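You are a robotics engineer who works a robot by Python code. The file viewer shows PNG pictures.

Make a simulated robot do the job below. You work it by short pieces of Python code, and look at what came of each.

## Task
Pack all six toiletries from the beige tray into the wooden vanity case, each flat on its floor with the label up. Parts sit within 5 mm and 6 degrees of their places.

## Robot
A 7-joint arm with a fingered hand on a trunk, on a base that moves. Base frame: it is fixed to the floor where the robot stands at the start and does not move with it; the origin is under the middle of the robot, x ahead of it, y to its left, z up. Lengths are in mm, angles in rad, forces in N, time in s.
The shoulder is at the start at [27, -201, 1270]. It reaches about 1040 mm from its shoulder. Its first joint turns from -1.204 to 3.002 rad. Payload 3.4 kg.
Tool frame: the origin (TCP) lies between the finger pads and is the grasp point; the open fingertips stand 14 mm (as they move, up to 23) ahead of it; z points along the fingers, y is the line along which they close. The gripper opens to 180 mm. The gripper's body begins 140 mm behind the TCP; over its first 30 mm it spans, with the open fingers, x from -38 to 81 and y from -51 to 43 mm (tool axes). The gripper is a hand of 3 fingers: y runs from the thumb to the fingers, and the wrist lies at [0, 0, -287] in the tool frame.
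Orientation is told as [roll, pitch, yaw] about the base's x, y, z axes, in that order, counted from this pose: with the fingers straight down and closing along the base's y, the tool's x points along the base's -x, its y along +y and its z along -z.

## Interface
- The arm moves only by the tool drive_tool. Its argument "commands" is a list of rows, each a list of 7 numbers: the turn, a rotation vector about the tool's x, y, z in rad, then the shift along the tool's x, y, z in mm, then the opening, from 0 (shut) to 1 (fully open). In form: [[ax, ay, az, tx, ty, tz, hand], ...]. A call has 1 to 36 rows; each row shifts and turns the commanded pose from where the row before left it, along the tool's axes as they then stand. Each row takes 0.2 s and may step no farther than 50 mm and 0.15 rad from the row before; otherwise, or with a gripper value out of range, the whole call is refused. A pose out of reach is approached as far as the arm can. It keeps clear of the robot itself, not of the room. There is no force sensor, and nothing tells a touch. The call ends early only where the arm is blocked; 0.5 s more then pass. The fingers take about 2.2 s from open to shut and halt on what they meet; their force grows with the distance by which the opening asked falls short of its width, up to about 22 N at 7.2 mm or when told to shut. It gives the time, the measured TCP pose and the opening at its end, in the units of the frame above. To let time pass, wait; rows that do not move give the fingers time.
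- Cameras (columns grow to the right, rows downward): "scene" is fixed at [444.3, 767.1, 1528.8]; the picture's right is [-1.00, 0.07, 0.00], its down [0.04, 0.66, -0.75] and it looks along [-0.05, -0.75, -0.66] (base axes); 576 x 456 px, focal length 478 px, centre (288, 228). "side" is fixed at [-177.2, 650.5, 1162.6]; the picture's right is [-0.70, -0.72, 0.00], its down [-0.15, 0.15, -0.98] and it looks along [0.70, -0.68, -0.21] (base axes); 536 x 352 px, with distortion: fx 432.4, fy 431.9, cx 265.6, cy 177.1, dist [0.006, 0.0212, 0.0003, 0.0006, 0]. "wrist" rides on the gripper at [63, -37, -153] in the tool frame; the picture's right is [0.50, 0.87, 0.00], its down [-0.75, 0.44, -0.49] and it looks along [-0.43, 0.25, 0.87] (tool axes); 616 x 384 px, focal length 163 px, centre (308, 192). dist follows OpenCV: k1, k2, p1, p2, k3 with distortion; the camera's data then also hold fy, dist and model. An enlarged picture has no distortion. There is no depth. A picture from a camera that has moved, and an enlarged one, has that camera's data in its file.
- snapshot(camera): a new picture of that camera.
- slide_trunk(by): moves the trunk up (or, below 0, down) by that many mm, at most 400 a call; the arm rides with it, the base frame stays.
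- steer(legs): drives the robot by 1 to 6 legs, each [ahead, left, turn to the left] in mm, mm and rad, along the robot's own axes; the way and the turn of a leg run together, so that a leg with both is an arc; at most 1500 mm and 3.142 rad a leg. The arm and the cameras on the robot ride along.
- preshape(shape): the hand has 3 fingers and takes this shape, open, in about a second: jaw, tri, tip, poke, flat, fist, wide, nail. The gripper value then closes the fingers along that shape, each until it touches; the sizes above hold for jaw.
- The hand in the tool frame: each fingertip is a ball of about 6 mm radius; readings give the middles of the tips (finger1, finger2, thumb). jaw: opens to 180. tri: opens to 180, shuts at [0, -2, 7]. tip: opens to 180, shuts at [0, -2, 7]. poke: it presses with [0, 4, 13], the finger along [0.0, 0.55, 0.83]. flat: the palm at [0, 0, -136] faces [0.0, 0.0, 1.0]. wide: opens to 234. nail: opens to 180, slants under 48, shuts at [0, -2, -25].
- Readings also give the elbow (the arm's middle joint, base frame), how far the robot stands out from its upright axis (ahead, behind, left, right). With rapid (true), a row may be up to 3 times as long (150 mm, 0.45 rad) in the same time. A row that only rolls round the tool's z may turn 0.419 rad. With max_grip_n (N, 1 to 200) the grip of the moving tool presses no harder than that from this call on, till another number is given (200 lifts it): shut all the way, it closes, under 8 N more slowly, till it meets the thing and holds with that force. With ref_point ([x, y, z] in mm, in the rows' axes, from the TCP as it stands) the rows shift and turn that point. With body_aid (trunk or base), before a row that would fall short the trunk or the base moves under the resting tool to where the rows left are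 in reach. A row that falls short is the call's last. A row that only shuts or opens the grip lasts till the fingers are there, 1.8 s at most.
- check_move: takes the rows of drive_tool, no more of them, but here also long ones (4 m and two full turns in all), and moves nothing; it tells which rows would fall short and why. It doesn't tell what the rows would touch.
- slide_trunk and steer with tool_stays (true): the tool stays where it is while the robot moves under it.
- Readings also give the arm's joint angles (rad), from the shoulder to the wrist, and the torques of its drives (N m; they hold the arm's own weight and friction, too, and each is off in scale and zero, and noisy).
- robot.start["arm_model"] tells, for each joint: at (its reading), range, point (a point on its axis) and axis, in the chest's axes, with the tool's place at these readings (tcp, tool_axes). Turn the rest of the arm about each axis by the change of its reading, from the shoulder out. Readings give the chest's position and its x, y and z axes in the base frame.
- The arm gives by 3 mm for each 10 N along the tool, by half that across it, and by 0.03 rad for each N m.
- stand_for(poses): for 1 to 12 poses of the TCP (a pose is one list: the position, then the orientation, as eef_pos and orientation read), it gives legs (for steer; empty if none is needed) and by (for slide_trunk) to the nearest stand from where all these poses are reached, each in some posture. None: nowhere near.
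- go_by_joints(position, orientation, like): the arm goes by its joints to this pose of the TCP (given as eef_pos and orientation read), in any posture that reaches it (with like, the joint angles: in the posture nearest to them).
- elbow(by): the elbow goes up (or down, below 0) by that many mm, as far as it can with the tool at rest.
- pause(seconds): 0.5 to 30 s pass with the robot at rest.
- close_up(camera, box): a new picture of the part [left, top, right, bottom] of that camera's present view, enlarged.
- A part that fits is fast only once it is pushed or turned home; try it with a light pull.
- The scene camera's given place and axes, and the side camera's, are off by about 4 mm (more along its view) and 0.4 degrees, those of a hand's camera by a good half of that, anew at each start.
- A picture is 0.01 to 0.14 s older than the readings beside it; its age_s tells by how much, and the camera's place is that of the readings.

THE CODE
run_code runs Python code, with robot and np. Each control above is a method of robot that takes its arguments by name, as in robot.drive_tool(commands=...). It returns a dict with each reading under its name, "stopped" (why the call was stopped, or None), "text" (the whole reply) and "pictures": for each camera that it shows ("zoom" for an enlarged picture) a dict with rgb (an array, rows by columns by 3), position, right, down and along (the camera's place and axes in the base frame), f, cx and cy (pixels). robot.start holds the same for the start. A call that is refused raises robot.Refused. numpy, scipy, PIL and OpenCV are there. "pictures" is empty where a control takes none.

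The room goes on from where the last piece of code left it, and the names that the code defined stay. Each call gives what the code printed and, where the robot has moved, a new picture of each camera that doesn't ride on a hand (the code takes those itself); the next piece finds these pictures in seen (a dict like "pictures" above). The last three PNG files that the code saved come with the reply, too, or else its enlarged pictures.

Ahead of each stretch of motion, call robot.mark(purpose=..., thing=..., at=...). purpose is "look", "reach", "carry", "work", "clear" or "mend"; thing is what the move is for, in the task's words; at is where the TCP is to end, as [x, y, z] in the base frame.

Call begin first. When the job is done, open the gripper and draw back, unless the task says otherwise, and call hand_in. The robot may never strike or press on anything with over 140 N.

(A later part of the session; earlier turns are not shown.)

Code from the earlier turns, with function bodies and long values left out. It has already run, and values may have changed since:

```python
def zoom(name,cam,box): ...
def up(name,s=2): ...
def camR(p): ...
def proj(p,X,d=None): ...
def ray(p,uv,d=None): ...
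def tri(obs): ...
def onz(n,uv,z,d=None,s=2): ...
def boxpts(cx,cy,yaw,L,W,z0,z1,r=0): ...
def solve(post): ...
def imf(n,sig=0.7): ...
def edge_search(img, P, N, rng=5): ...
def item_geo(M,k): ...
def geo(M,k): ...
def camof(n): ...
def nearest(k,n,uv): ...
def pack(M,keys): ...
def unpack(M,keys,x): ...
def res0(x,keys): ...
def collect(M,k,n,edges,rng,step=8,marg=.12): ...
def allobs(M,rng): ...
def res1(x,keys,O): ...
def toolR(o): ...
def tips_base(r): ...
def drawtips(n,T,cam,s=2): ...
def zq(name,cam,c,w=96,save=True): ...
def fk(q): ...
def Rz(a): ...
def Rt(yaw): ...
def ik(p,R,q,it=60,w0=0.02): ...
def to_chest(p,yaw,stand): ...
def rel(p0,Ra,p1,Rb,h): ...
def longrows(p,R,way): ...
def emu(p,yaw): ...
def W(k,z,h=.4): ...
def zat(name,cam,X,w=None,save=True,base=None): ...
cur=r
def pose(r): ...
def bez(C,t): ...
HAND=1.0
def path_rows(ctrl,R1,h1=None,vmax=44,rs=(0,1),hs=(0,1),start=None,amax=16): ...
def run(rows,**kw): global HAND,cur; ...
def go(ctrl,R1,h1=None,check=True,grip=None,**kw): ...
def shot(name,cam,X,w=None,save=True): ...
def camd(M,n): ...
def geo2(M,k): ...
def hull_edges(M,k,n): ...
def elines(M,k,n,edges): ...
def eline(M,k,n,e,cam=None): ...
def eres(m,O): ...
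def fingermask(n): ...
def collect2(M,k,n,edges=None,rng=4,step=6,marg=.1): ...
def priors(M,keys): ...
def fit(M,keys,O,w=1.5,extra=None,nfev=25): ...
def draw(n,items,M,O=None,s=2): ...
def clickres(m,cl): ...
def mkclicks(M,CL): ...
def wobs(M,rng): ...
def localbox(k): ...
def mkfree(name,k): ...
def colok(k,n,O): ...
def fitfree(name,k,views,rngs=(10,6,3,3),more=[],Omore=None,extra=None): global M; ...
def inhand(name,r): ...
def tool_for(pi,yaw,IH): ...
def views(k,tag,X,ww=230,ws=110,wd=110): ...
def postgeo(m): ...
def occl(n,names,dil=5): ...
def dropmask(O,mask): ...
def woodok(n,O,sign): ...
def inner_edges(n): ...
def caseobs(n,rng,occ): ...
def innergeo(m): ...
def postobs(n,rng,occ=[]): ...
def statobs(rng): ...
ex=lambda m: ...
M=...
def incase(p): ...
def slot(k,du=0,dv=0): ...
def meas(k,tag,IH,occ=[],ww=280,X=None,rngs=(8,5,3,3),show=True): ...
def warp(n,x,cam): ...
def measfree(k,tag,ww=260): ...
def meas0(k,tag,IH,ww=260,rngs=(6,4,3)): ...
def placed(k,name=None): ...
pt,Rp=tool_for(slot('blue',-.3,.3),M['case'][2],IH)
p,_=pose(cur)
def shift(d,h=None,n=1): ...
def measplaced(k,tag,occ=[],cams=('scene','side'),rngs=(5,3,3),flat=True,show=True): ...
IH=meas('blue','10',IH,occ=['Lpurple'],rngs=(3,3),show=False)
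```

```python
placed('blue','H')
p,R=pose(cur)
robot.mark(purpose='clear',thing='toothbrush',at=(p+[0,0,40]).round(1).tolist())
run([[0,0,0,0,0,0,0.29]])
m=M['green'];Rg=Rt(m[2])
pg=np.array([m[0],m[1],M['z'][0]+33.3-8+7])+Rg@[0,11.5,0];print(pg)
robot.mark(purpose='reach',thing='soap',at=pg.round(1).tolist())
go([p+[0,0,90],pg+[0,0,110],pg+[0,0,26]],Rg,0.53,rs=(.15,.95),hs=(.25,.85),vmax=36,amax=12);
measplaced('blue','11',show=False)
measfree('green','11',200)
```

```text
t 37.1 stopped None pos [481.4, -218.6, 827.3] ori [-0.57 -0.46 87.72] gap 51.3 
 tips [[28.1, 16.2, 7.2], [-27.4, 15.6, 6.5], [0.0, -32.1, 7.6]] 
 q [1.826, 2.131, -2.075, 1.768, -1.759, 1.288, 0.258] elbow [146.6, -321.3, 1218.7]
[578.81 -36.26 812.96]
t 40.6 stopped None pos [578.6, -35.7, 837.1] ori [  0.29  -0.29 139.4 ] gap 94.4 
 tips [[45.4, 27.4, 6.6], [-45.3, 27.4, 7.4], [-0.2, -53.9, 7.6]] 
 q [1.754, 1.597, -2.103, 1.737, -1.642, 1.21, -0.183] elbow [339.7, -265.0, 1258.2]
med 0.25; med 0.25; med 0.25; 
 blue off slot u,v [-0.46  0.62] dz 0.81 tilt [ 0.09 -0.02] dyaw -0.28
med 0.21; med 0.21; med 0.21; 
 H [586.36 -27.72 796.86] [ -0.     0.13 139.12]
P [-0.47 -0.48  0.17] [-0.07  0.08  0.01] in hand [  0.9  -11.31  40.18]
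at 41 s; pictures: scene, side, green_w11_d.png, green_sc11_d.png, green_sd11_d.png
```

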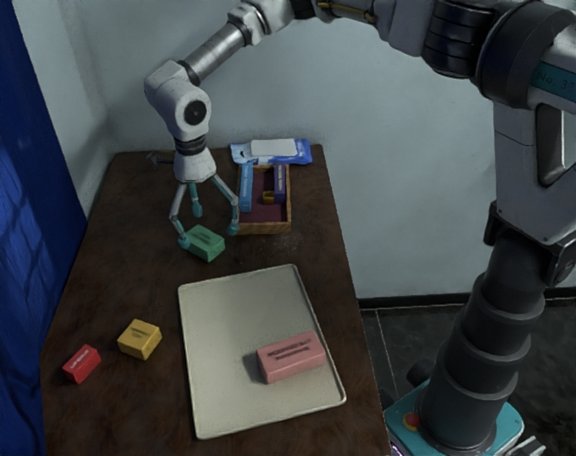

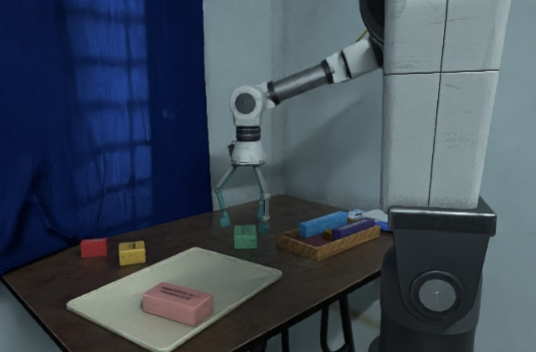

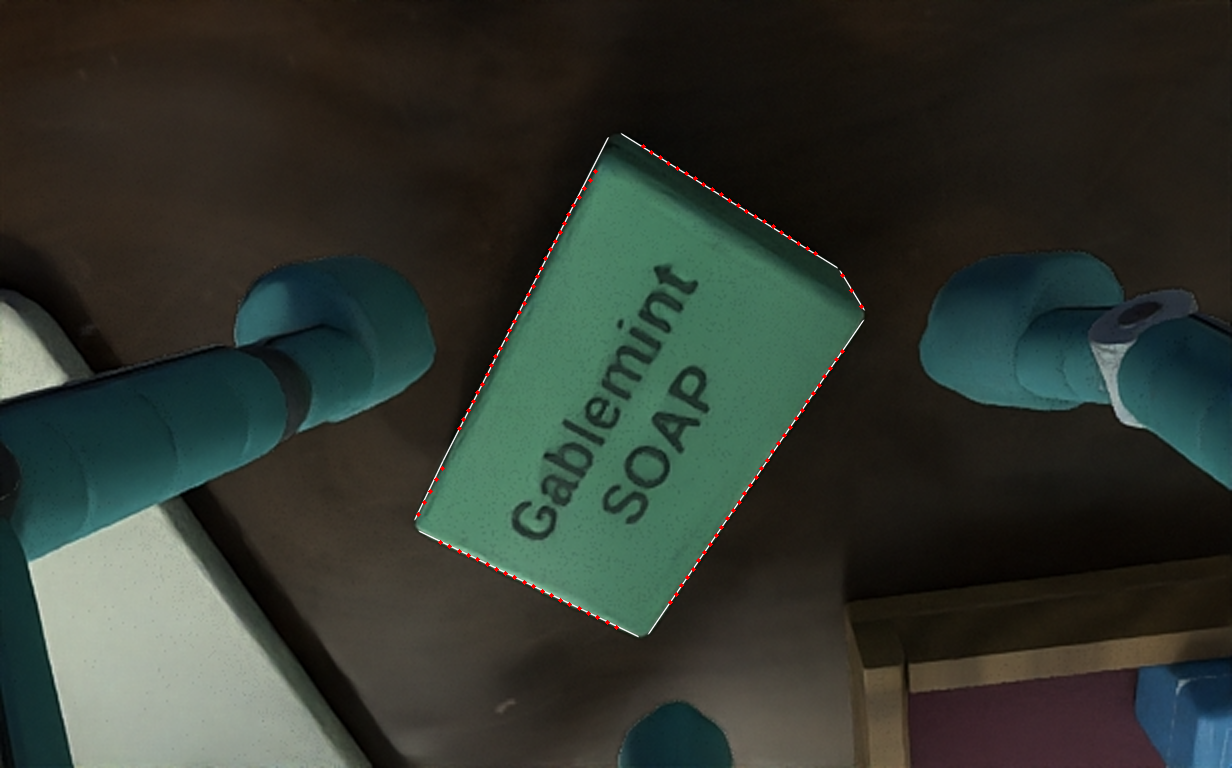

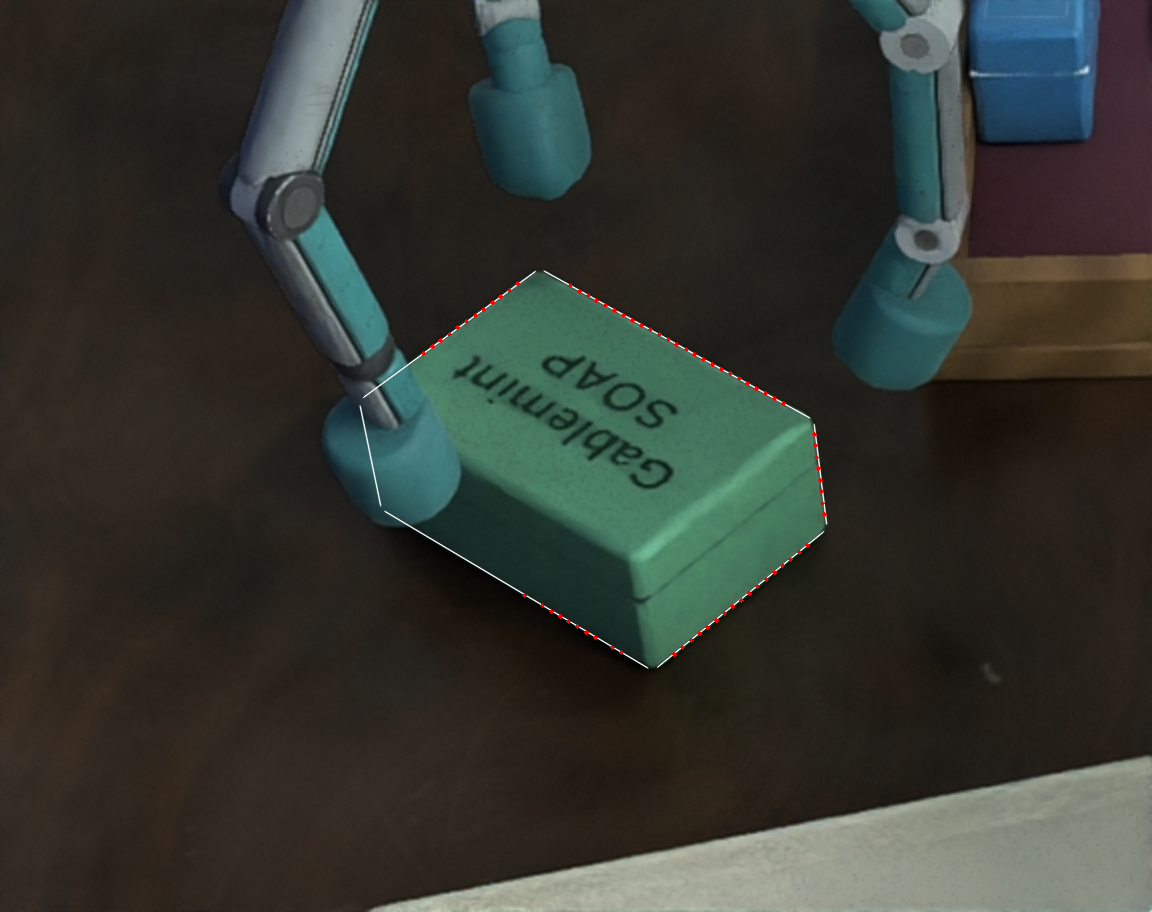

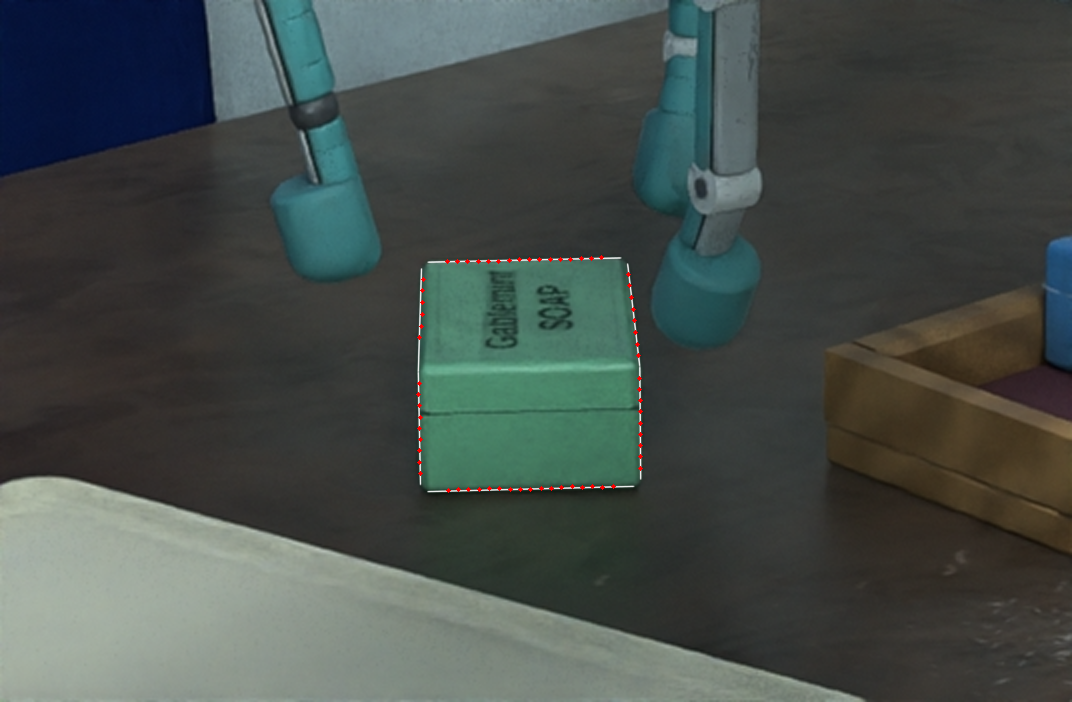

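```python
p,R=pose(cur)
pg=np.r_[M['H'][:2],M['z'][0]+33.3-8+7]+Rg@[0,12,0]
go([np.r_[pg[:2],p[2]-6],pg],Rg,0.51,amax=7);
IH=inhand('H',cur);print(IH[0])
run([[0,0,0,0,0,0,0.375]]*3,max_grip_n=14)
IH=meas0('green','12',IH,200)
```

```text
t 41.8 stopped None pos [579.6, -38.1, 814.2] ori [  0.06   0.   139.23] gap 92.0 
 tips [[44.6, 26.2, 7.9], [-46.0, 26.0, 7.0], [0.6, -51.9, 6.8]] 
 q [1.71, 1.576, -2.128, 1.714, -1.648, 1.134, -0.18] elbow [344.7, -260.4, 1257.2]
[ -1.66 -12.3   17.33]
t 43.7 stopped None pos [579.7, -38.0, 814.1] ori [ -0.06   0.11 139.23] gap 67.8 
 tips [[29.4, 21.2, 6.4], [-29.0, 21.0, 5.8], [-0.1, -44.2, 7.1]] 
 q [1.71, 1.576, -2.128, 1.714, -1.648, 1.134, -0.18] elbow [344.7, -260.4, 1257.2]
med 0.22; med 0.22; med 0.22; 
 H [585.78 -28.15 796.85] [  0.63   0.13 139.25]
P [ 0.02 -0.22 -0.69] in hand [ -1.86 -11.41  17.26]
at 44 s; pictures: scene, side, green_w12_d.png, green_sc12_d.png, green_sd12_d.png
```

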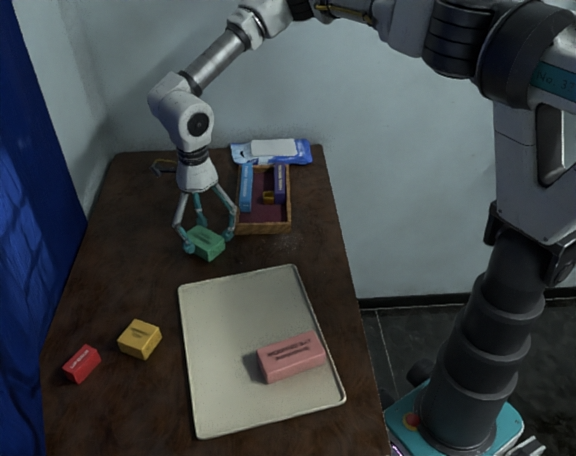

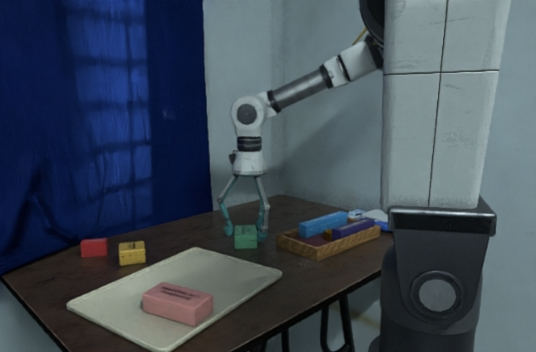

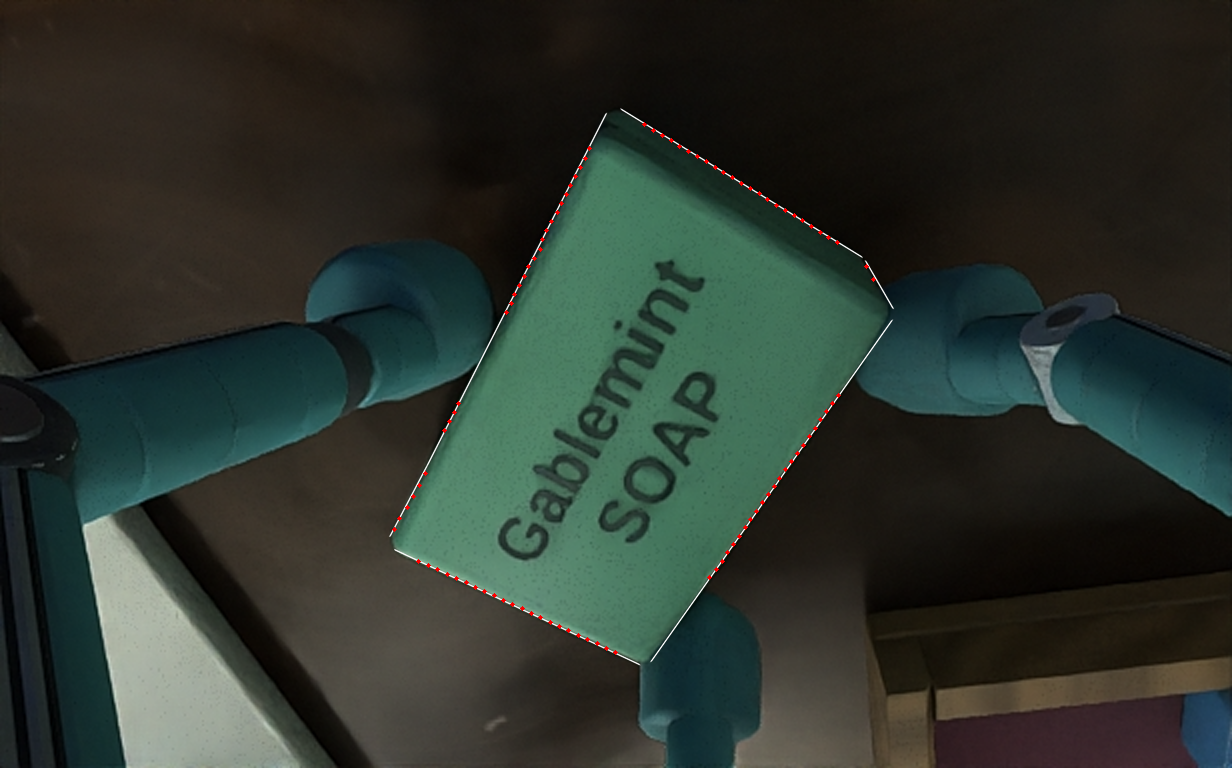

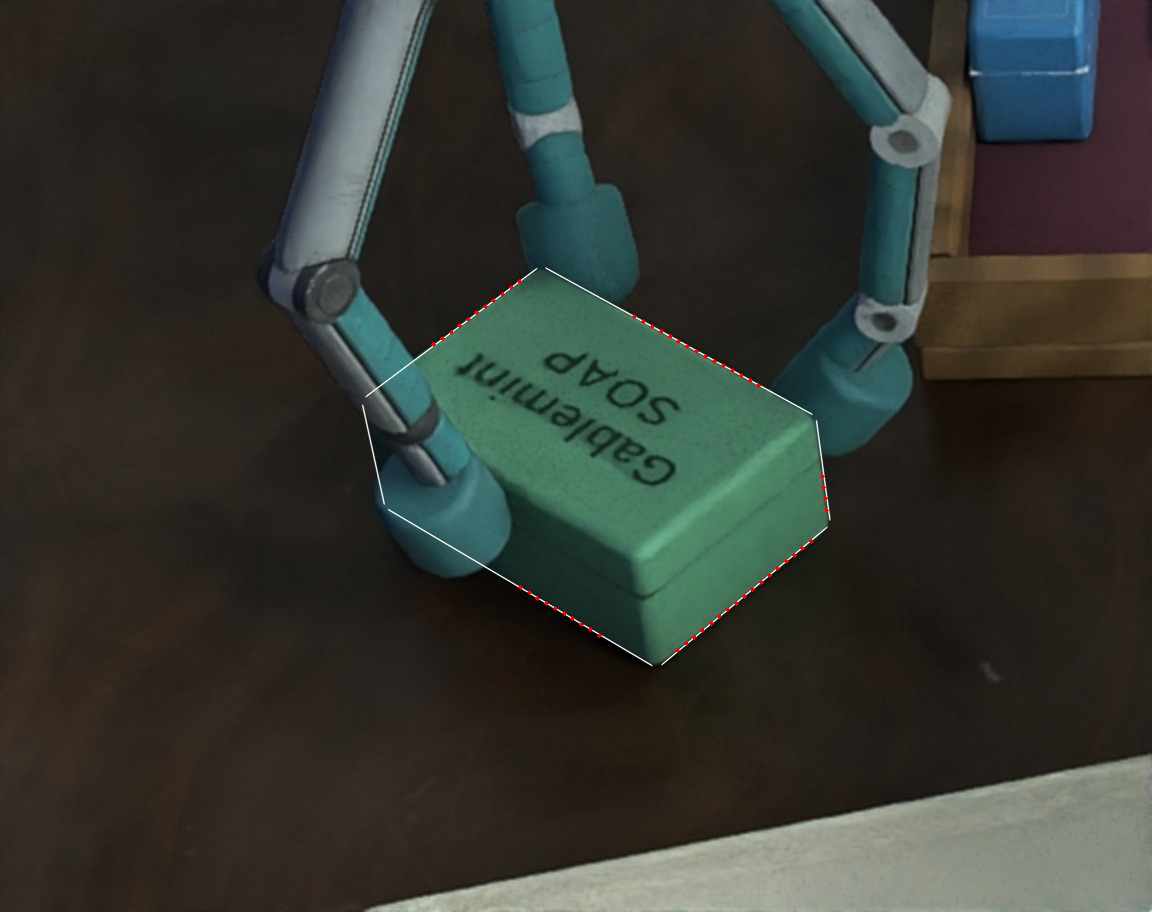

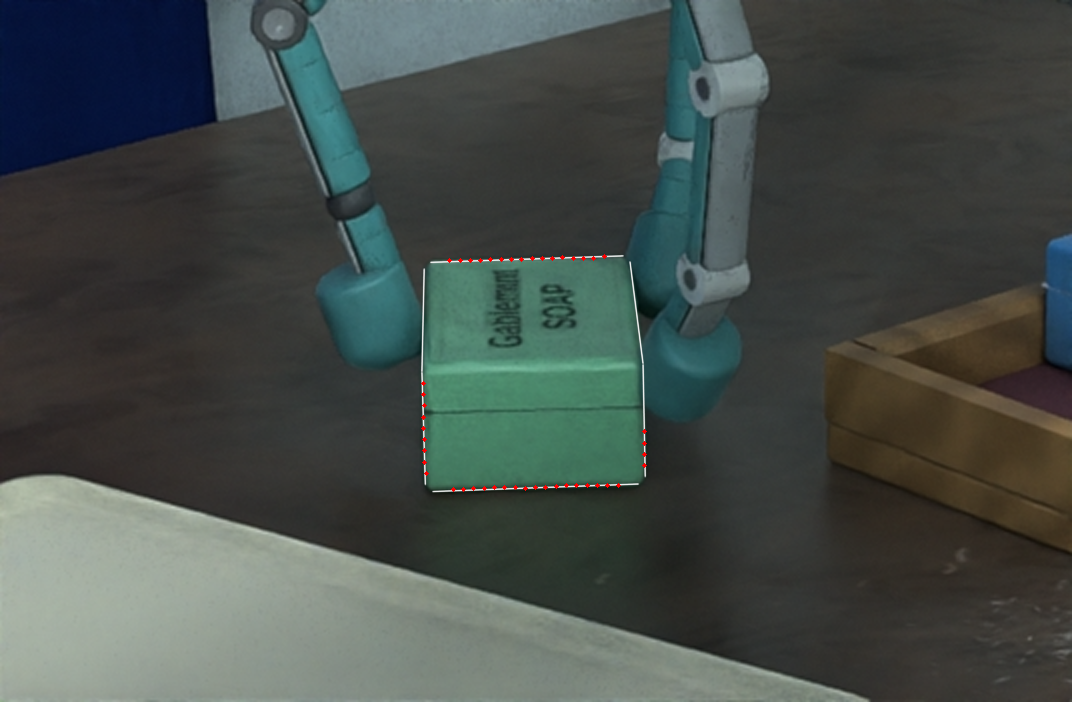

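```python
r=robot.snapshot(camera='side');print(r.keys());print(r['text'])
shot('gt_w12','wrist',tips_base(cur)[0],103);shot('gt_sd12','side',pose(cur)[0]-[0,0,7],90)
T=tips_base(cur);drawtips('gt_w12',T,camd(M,'gt_w12'));drawtips('gt_sd12',T,M['side'])
```

```text
dict_keys(['stopped', 'text', 'taken', 'pictures'])
taken
gt_w12 [[ 631.91  415.74]
 [ 283.21  899.43]
 [-199.82  331.21]] [11.55 10.1  11.75]
gt_sd12 [[621.26 322.33]
 [633.38 412.87]
 [313.8  378.62]] [4.66 4.92 4.8 ]
at 44 s; pictures: gt_sd12_u.png, gt_w12_d.png, gt_sd12_d.png
```

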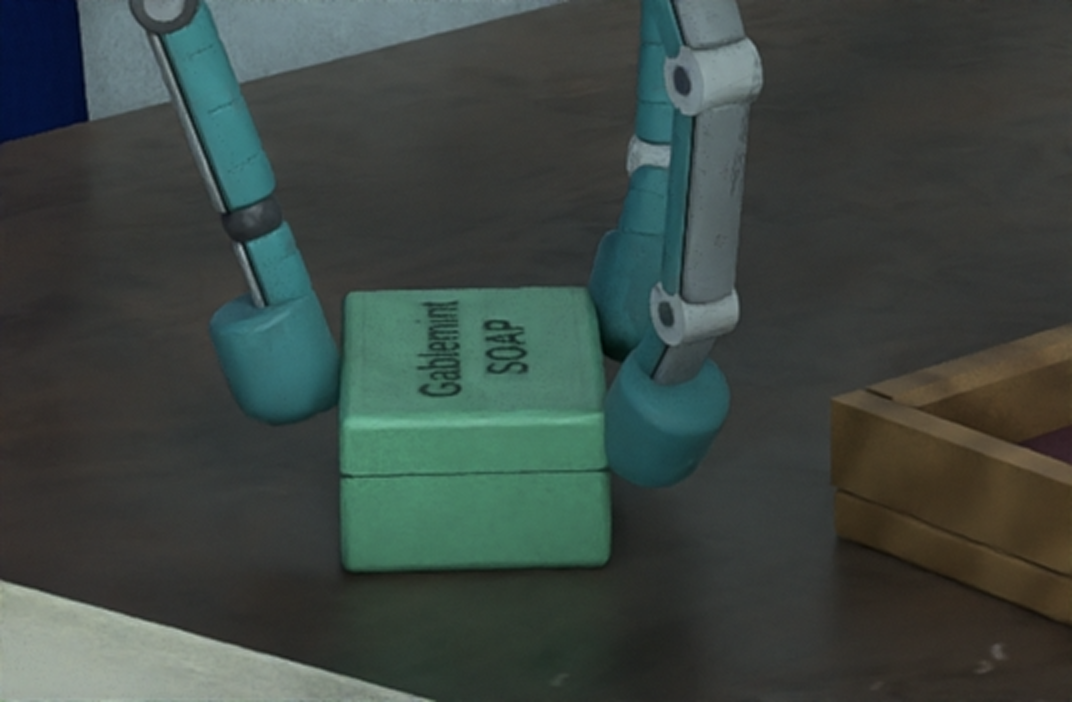

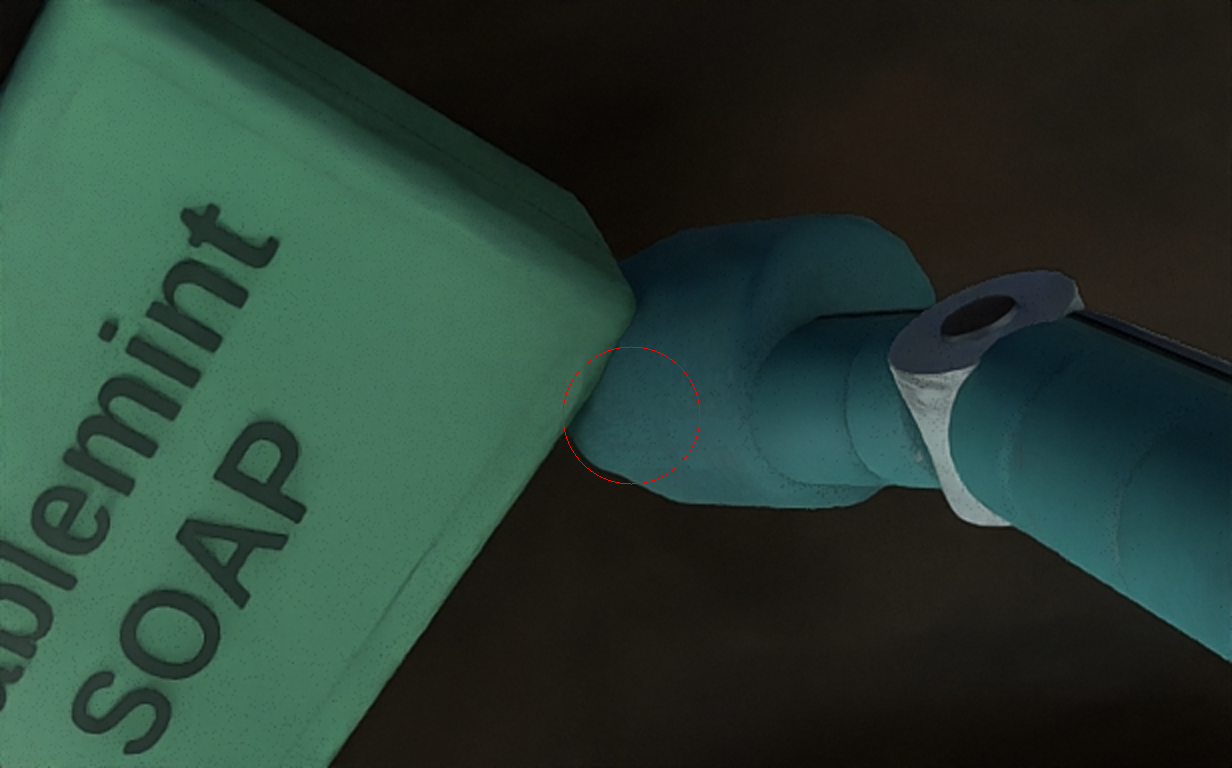

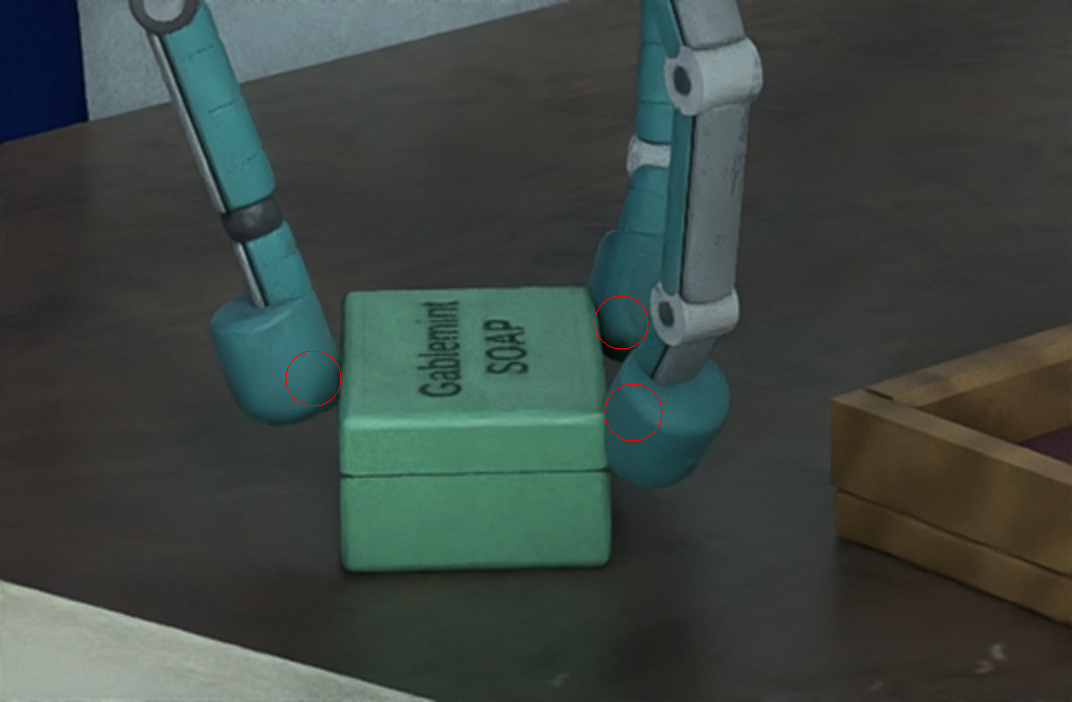

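```python
pt,Rp=tool_for(slot('green',.3,-.3),M['case'][2],IH);print(pt)
robot.mark(purpose='carry',thing='soap',at=pt.round(1).tolist())
p,R=pose(cur)
go([p+[0,0,30]],R,None,vmax=12,amax=5);
IH=meas0('green','13',IH,200,rngs=(8,5,3))
```

```text
[ 411.43 -117.05  824.83]
t 45.2 stopped None pos [579.0, -37.5, 842.8] ori [ -0.06   0.11 139.23] gap 66.9 
 tips [[34.3, 20.4, 7.0], [-34.0, 20.8, 8.1], [0.0, -40.5, 7.1]] 
 q [1.737, 1.613, -2.066, 1.752, -1.651, 1.223, -0.182] elbow [335.9, -266.9, 1257.1]
med 0.25; med 0.29; med 0.28; 
 H [586.4  -29.27 827.64] [ -0.9    0.93 140.48]
P [0.07 0.16 0.07] in hand [  0.2  -11.04  15.17]
at 45 s; pictures: scene, side, green_w13_d.png, green_sc13_d.png, green_sd13_d.png
```

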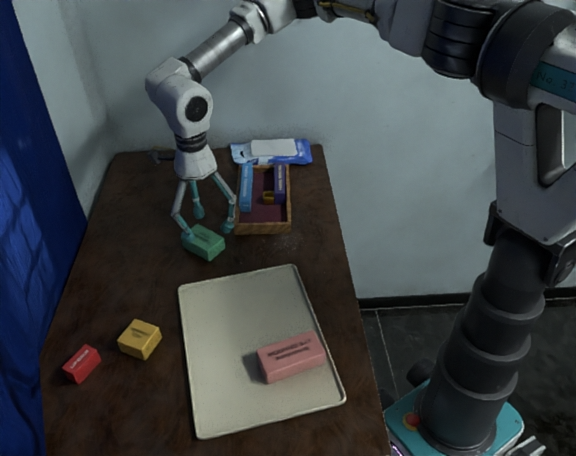

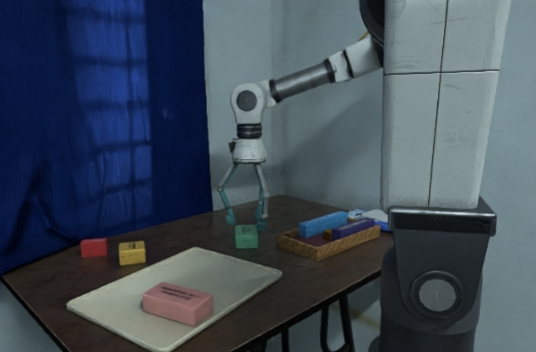

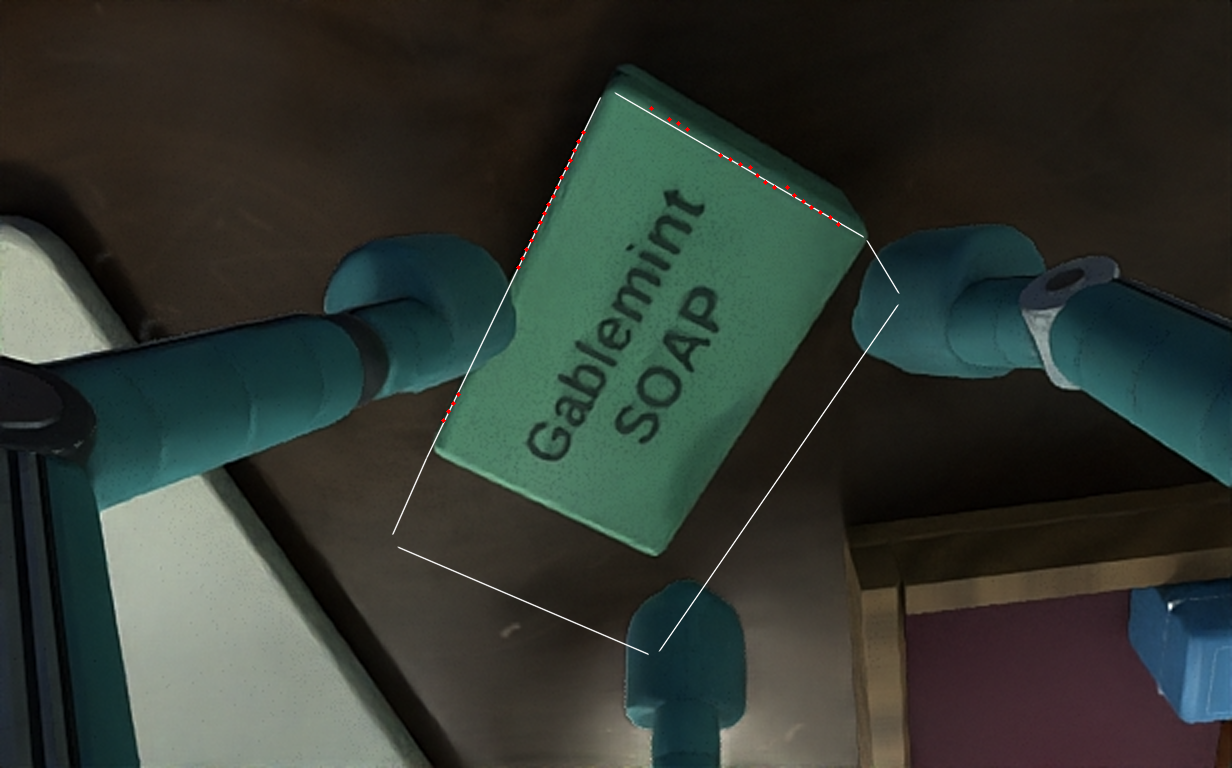

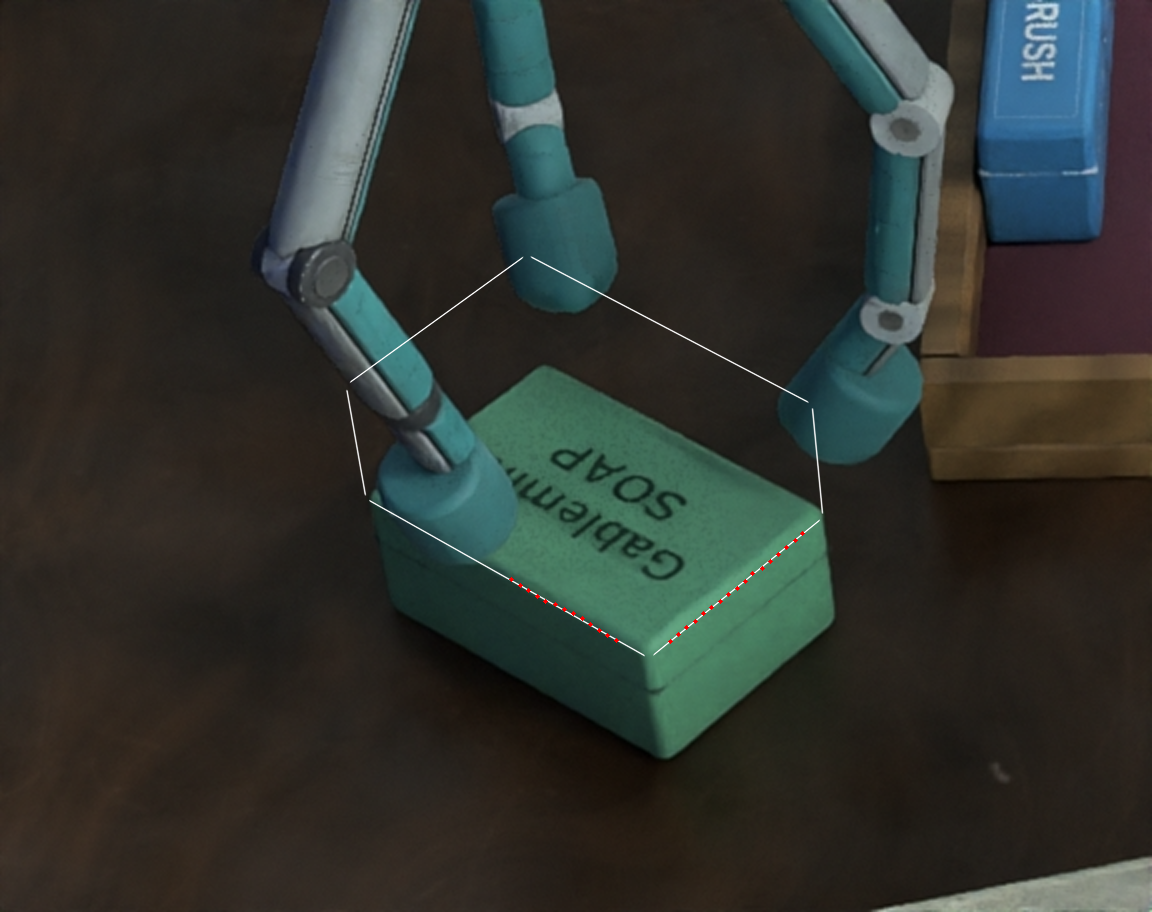

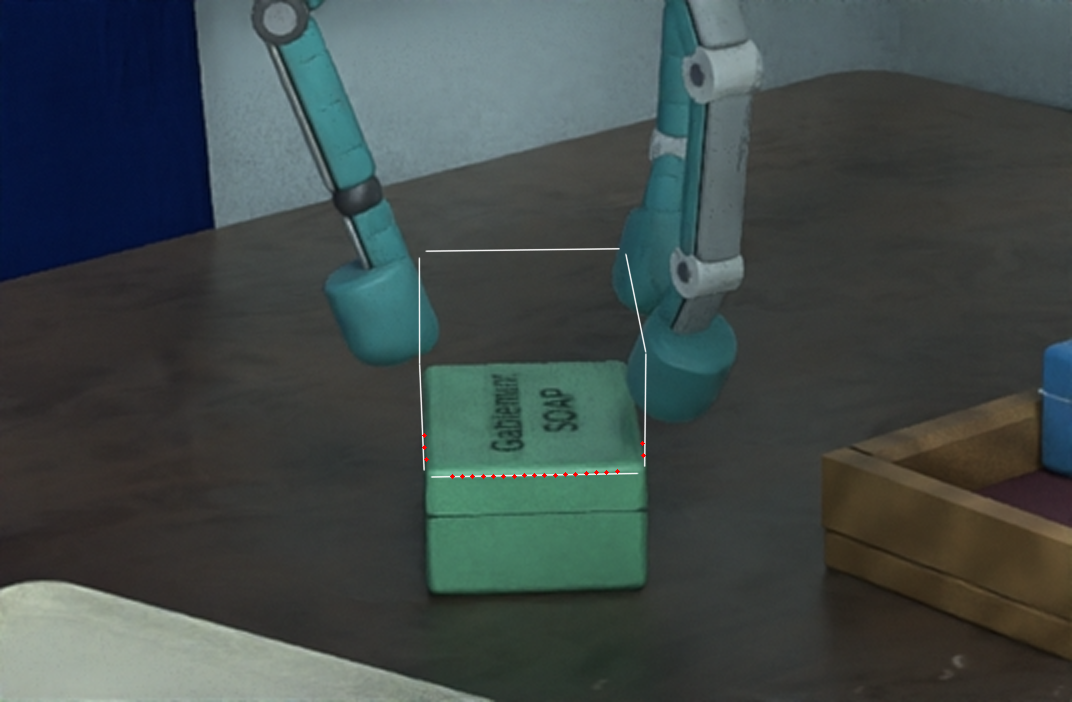

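```python
measfree('green','13b',200)
gp=M['H'].copy();Rg=Rt(gp[5])
pg=np.r_[gp[:2],M['z'][0]+33.3-10+6.5]+Rg@[0,17,0]
robot.mark(purpose='mend',thing='soap',at=pg.round(1).tolist())
p,R=pose(cur)
go([np.r_[pg[:2],p[2]+2],np.r_[pg[:2],p[2]-4],pg],Rg,0.58,amax=4,vmax=9,hs=(0,.35));
IH=inhand('H',cur);print(IH[0])
run([[0,0,0,0,0,0,0.0]]*2,max_grip_n=16)
IH=meas0('green','14',IH,200,rngs=(14,8,4,3))
```

```text
med 0.32; med 0.29; med 0.26; 
 H [586.18 -28.9  797.41] [  1.57  -0.25 139.95]
P [ 0.76 -0.14 -0.32] [-0.04 -0.12 -0.03] in hand [ -0.27 -11.16  45.4 ]
t 46.8 stopped None pos [574.7, -41.7, 811.6] ori [ -0.06   0.   139.92] gap 104.8 
 tips [[50.1, 28.5, 7.1], [-49.7, 29.2, 7.9], [-0.8, -57.4, 7.0]] 
 q [1.677, 1.587, -2.101, 1.721, -1.651, 1.129, -0.192] elbow [341.3, -262.2, 1259.5]
[  0.54 -17.17  14.2 ]
t 48.9 stopped None pos [574.7, -42.0, 811.3] ori [ -0.17   0.   139.92] gap 65.4 
 tips [[28.7, 20.2, 6.1], [-26.5, 19.5, 5.6], [-0.6, -43.2, 7.9]] 
 q [1.677, 1.588, -2.101, 1.721, -1.651, 1.129, -0.192] elbow [341.3, -262.2, 1259.5]
med 0.15; med 0.18; med 0.17; med 0.17; 
 H [583.93 -33.57 796.75] [  0.35   0.19 139.48]
P [-0.37 -0.15 -0.27] in hand [  1.64 -12.35  14.58]
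at 49 s; pictures: scene, side, green_w14_d.png, green_sc14_d.png, green_sd14_d.png
```

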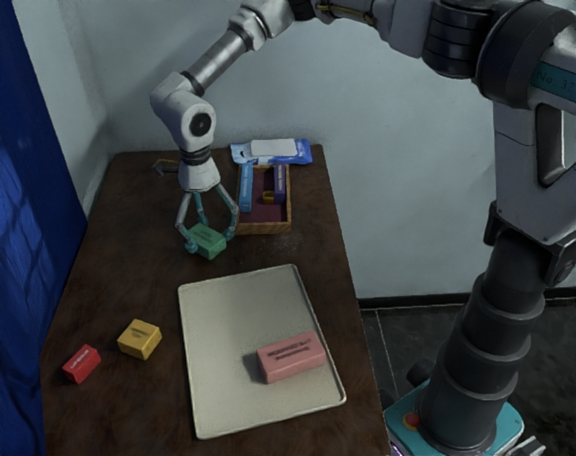

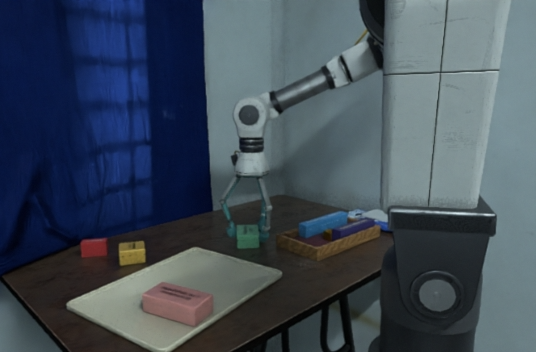

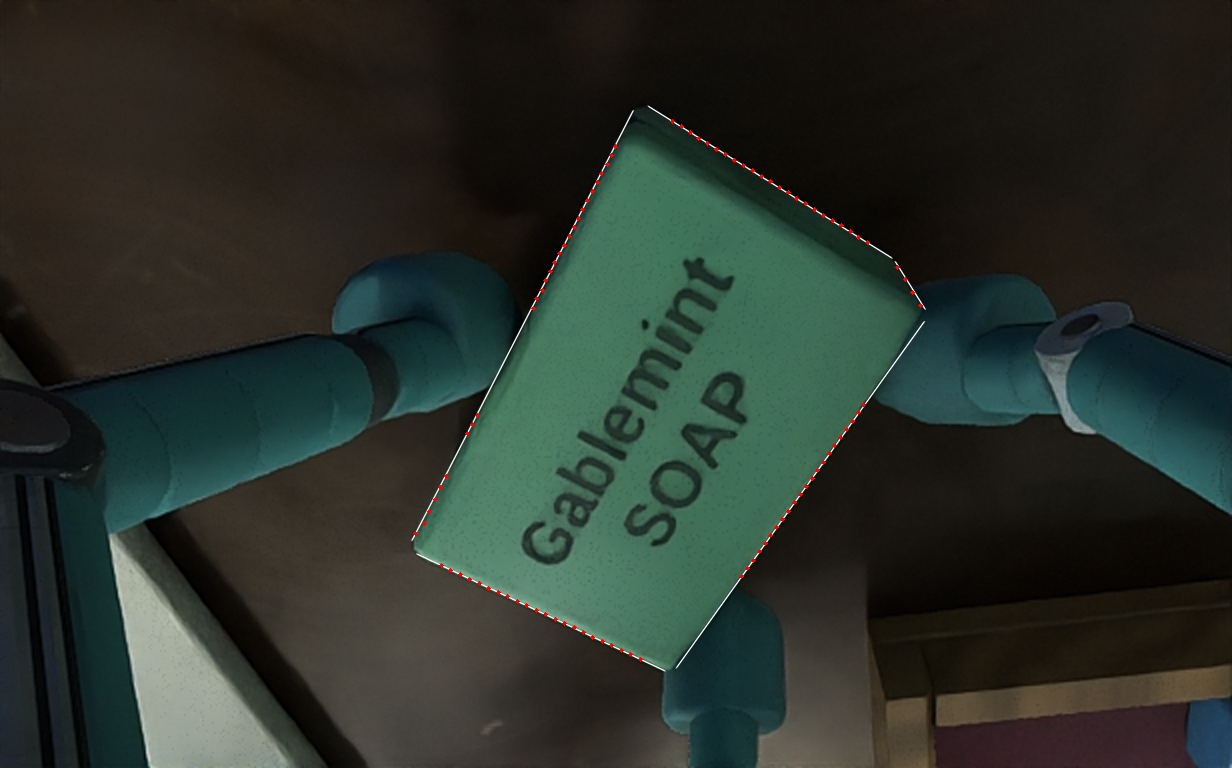

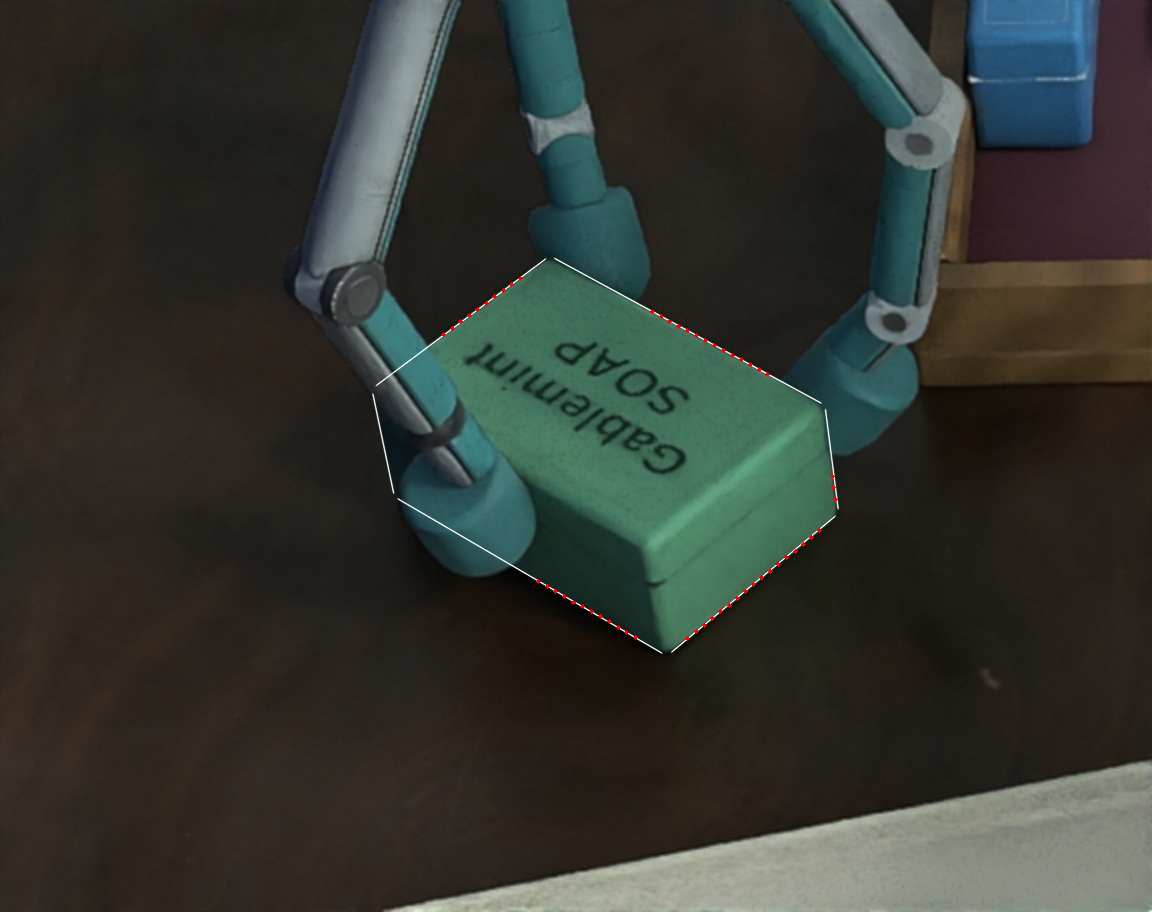

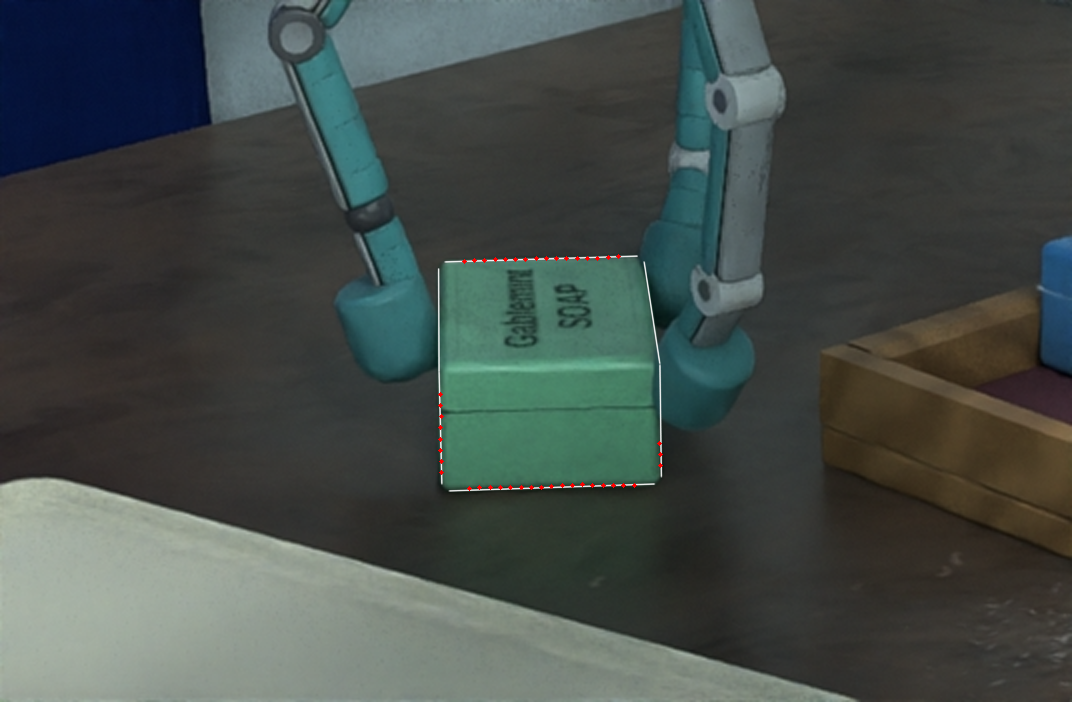

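```python
pt,Rp=tool_for(slot('green',.3,-.3),M['case'][2],IH);print(pt)
robot.mark(purpose='carry',thing='soap',at=pt.round(1).tolist())
p,_=pose(cur)
rows,way=path_rows([p+[0,0,125],pt+[0,0,105],pt+[0,0,41]],Rt(M['case'][2]),None,vmax=26,amax=7,rs=(.15,.9))
for w in way: print(w[0].round(),end=' ')
print(robot.check_move(commands=rows)['text'][:30]);run(rows)
IH=meas('green','15',IH,occ=['Lpurple','Lblue'],ww=220)
```

```text
[ 410.7  -113.66  822.18]
[575. -42. 816.] [574. -42. 827.] [570. -44. 844.] [561. -48. 865.] [547. -54. 883.] [529. -62. 897.] [508. -71. 905.] [486. -81. 909.] [465. -90. 908.] [443. -99. 903.] [ 424. -108.  891.] [ 414. -112.  878.] [ 411. -114.  868.] [ 411. -114.  863.] every row is in reach
fingerti
t 52.9 stopped None pos [410.9, -113.9, 863.0] ori [-0.06  0.   87.72] gap 64.2 
 tips [[23.5, 13.9, 4.4], [-19.0, 14.9, 5.2], [-0.6, -47.6, 6.2]] 
 q [1.772, 2.185, -1.986, 2.18, -1.817, 1.41, 0.599] elbow [129.5, -322.3, 1220.1]
med 0.19; med 0.19; med 0.2; med 0.2; 
 H [ 427.5  -116.72  848.58] [-0.04 -0.15 88.7 ]
P [ 0.07 -0.05 -0.48] [-0.04  0.02  0.01] in hand [  2.15 -16.68  14.44]
off slot u,v [-0.57  4.12] dz 40.86648128744696 dyaw 1.032369517032052
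at 53 s; pictures: scene, side, green_w15_d.png, green_sc15_d.png, green_sd15_d.png
```

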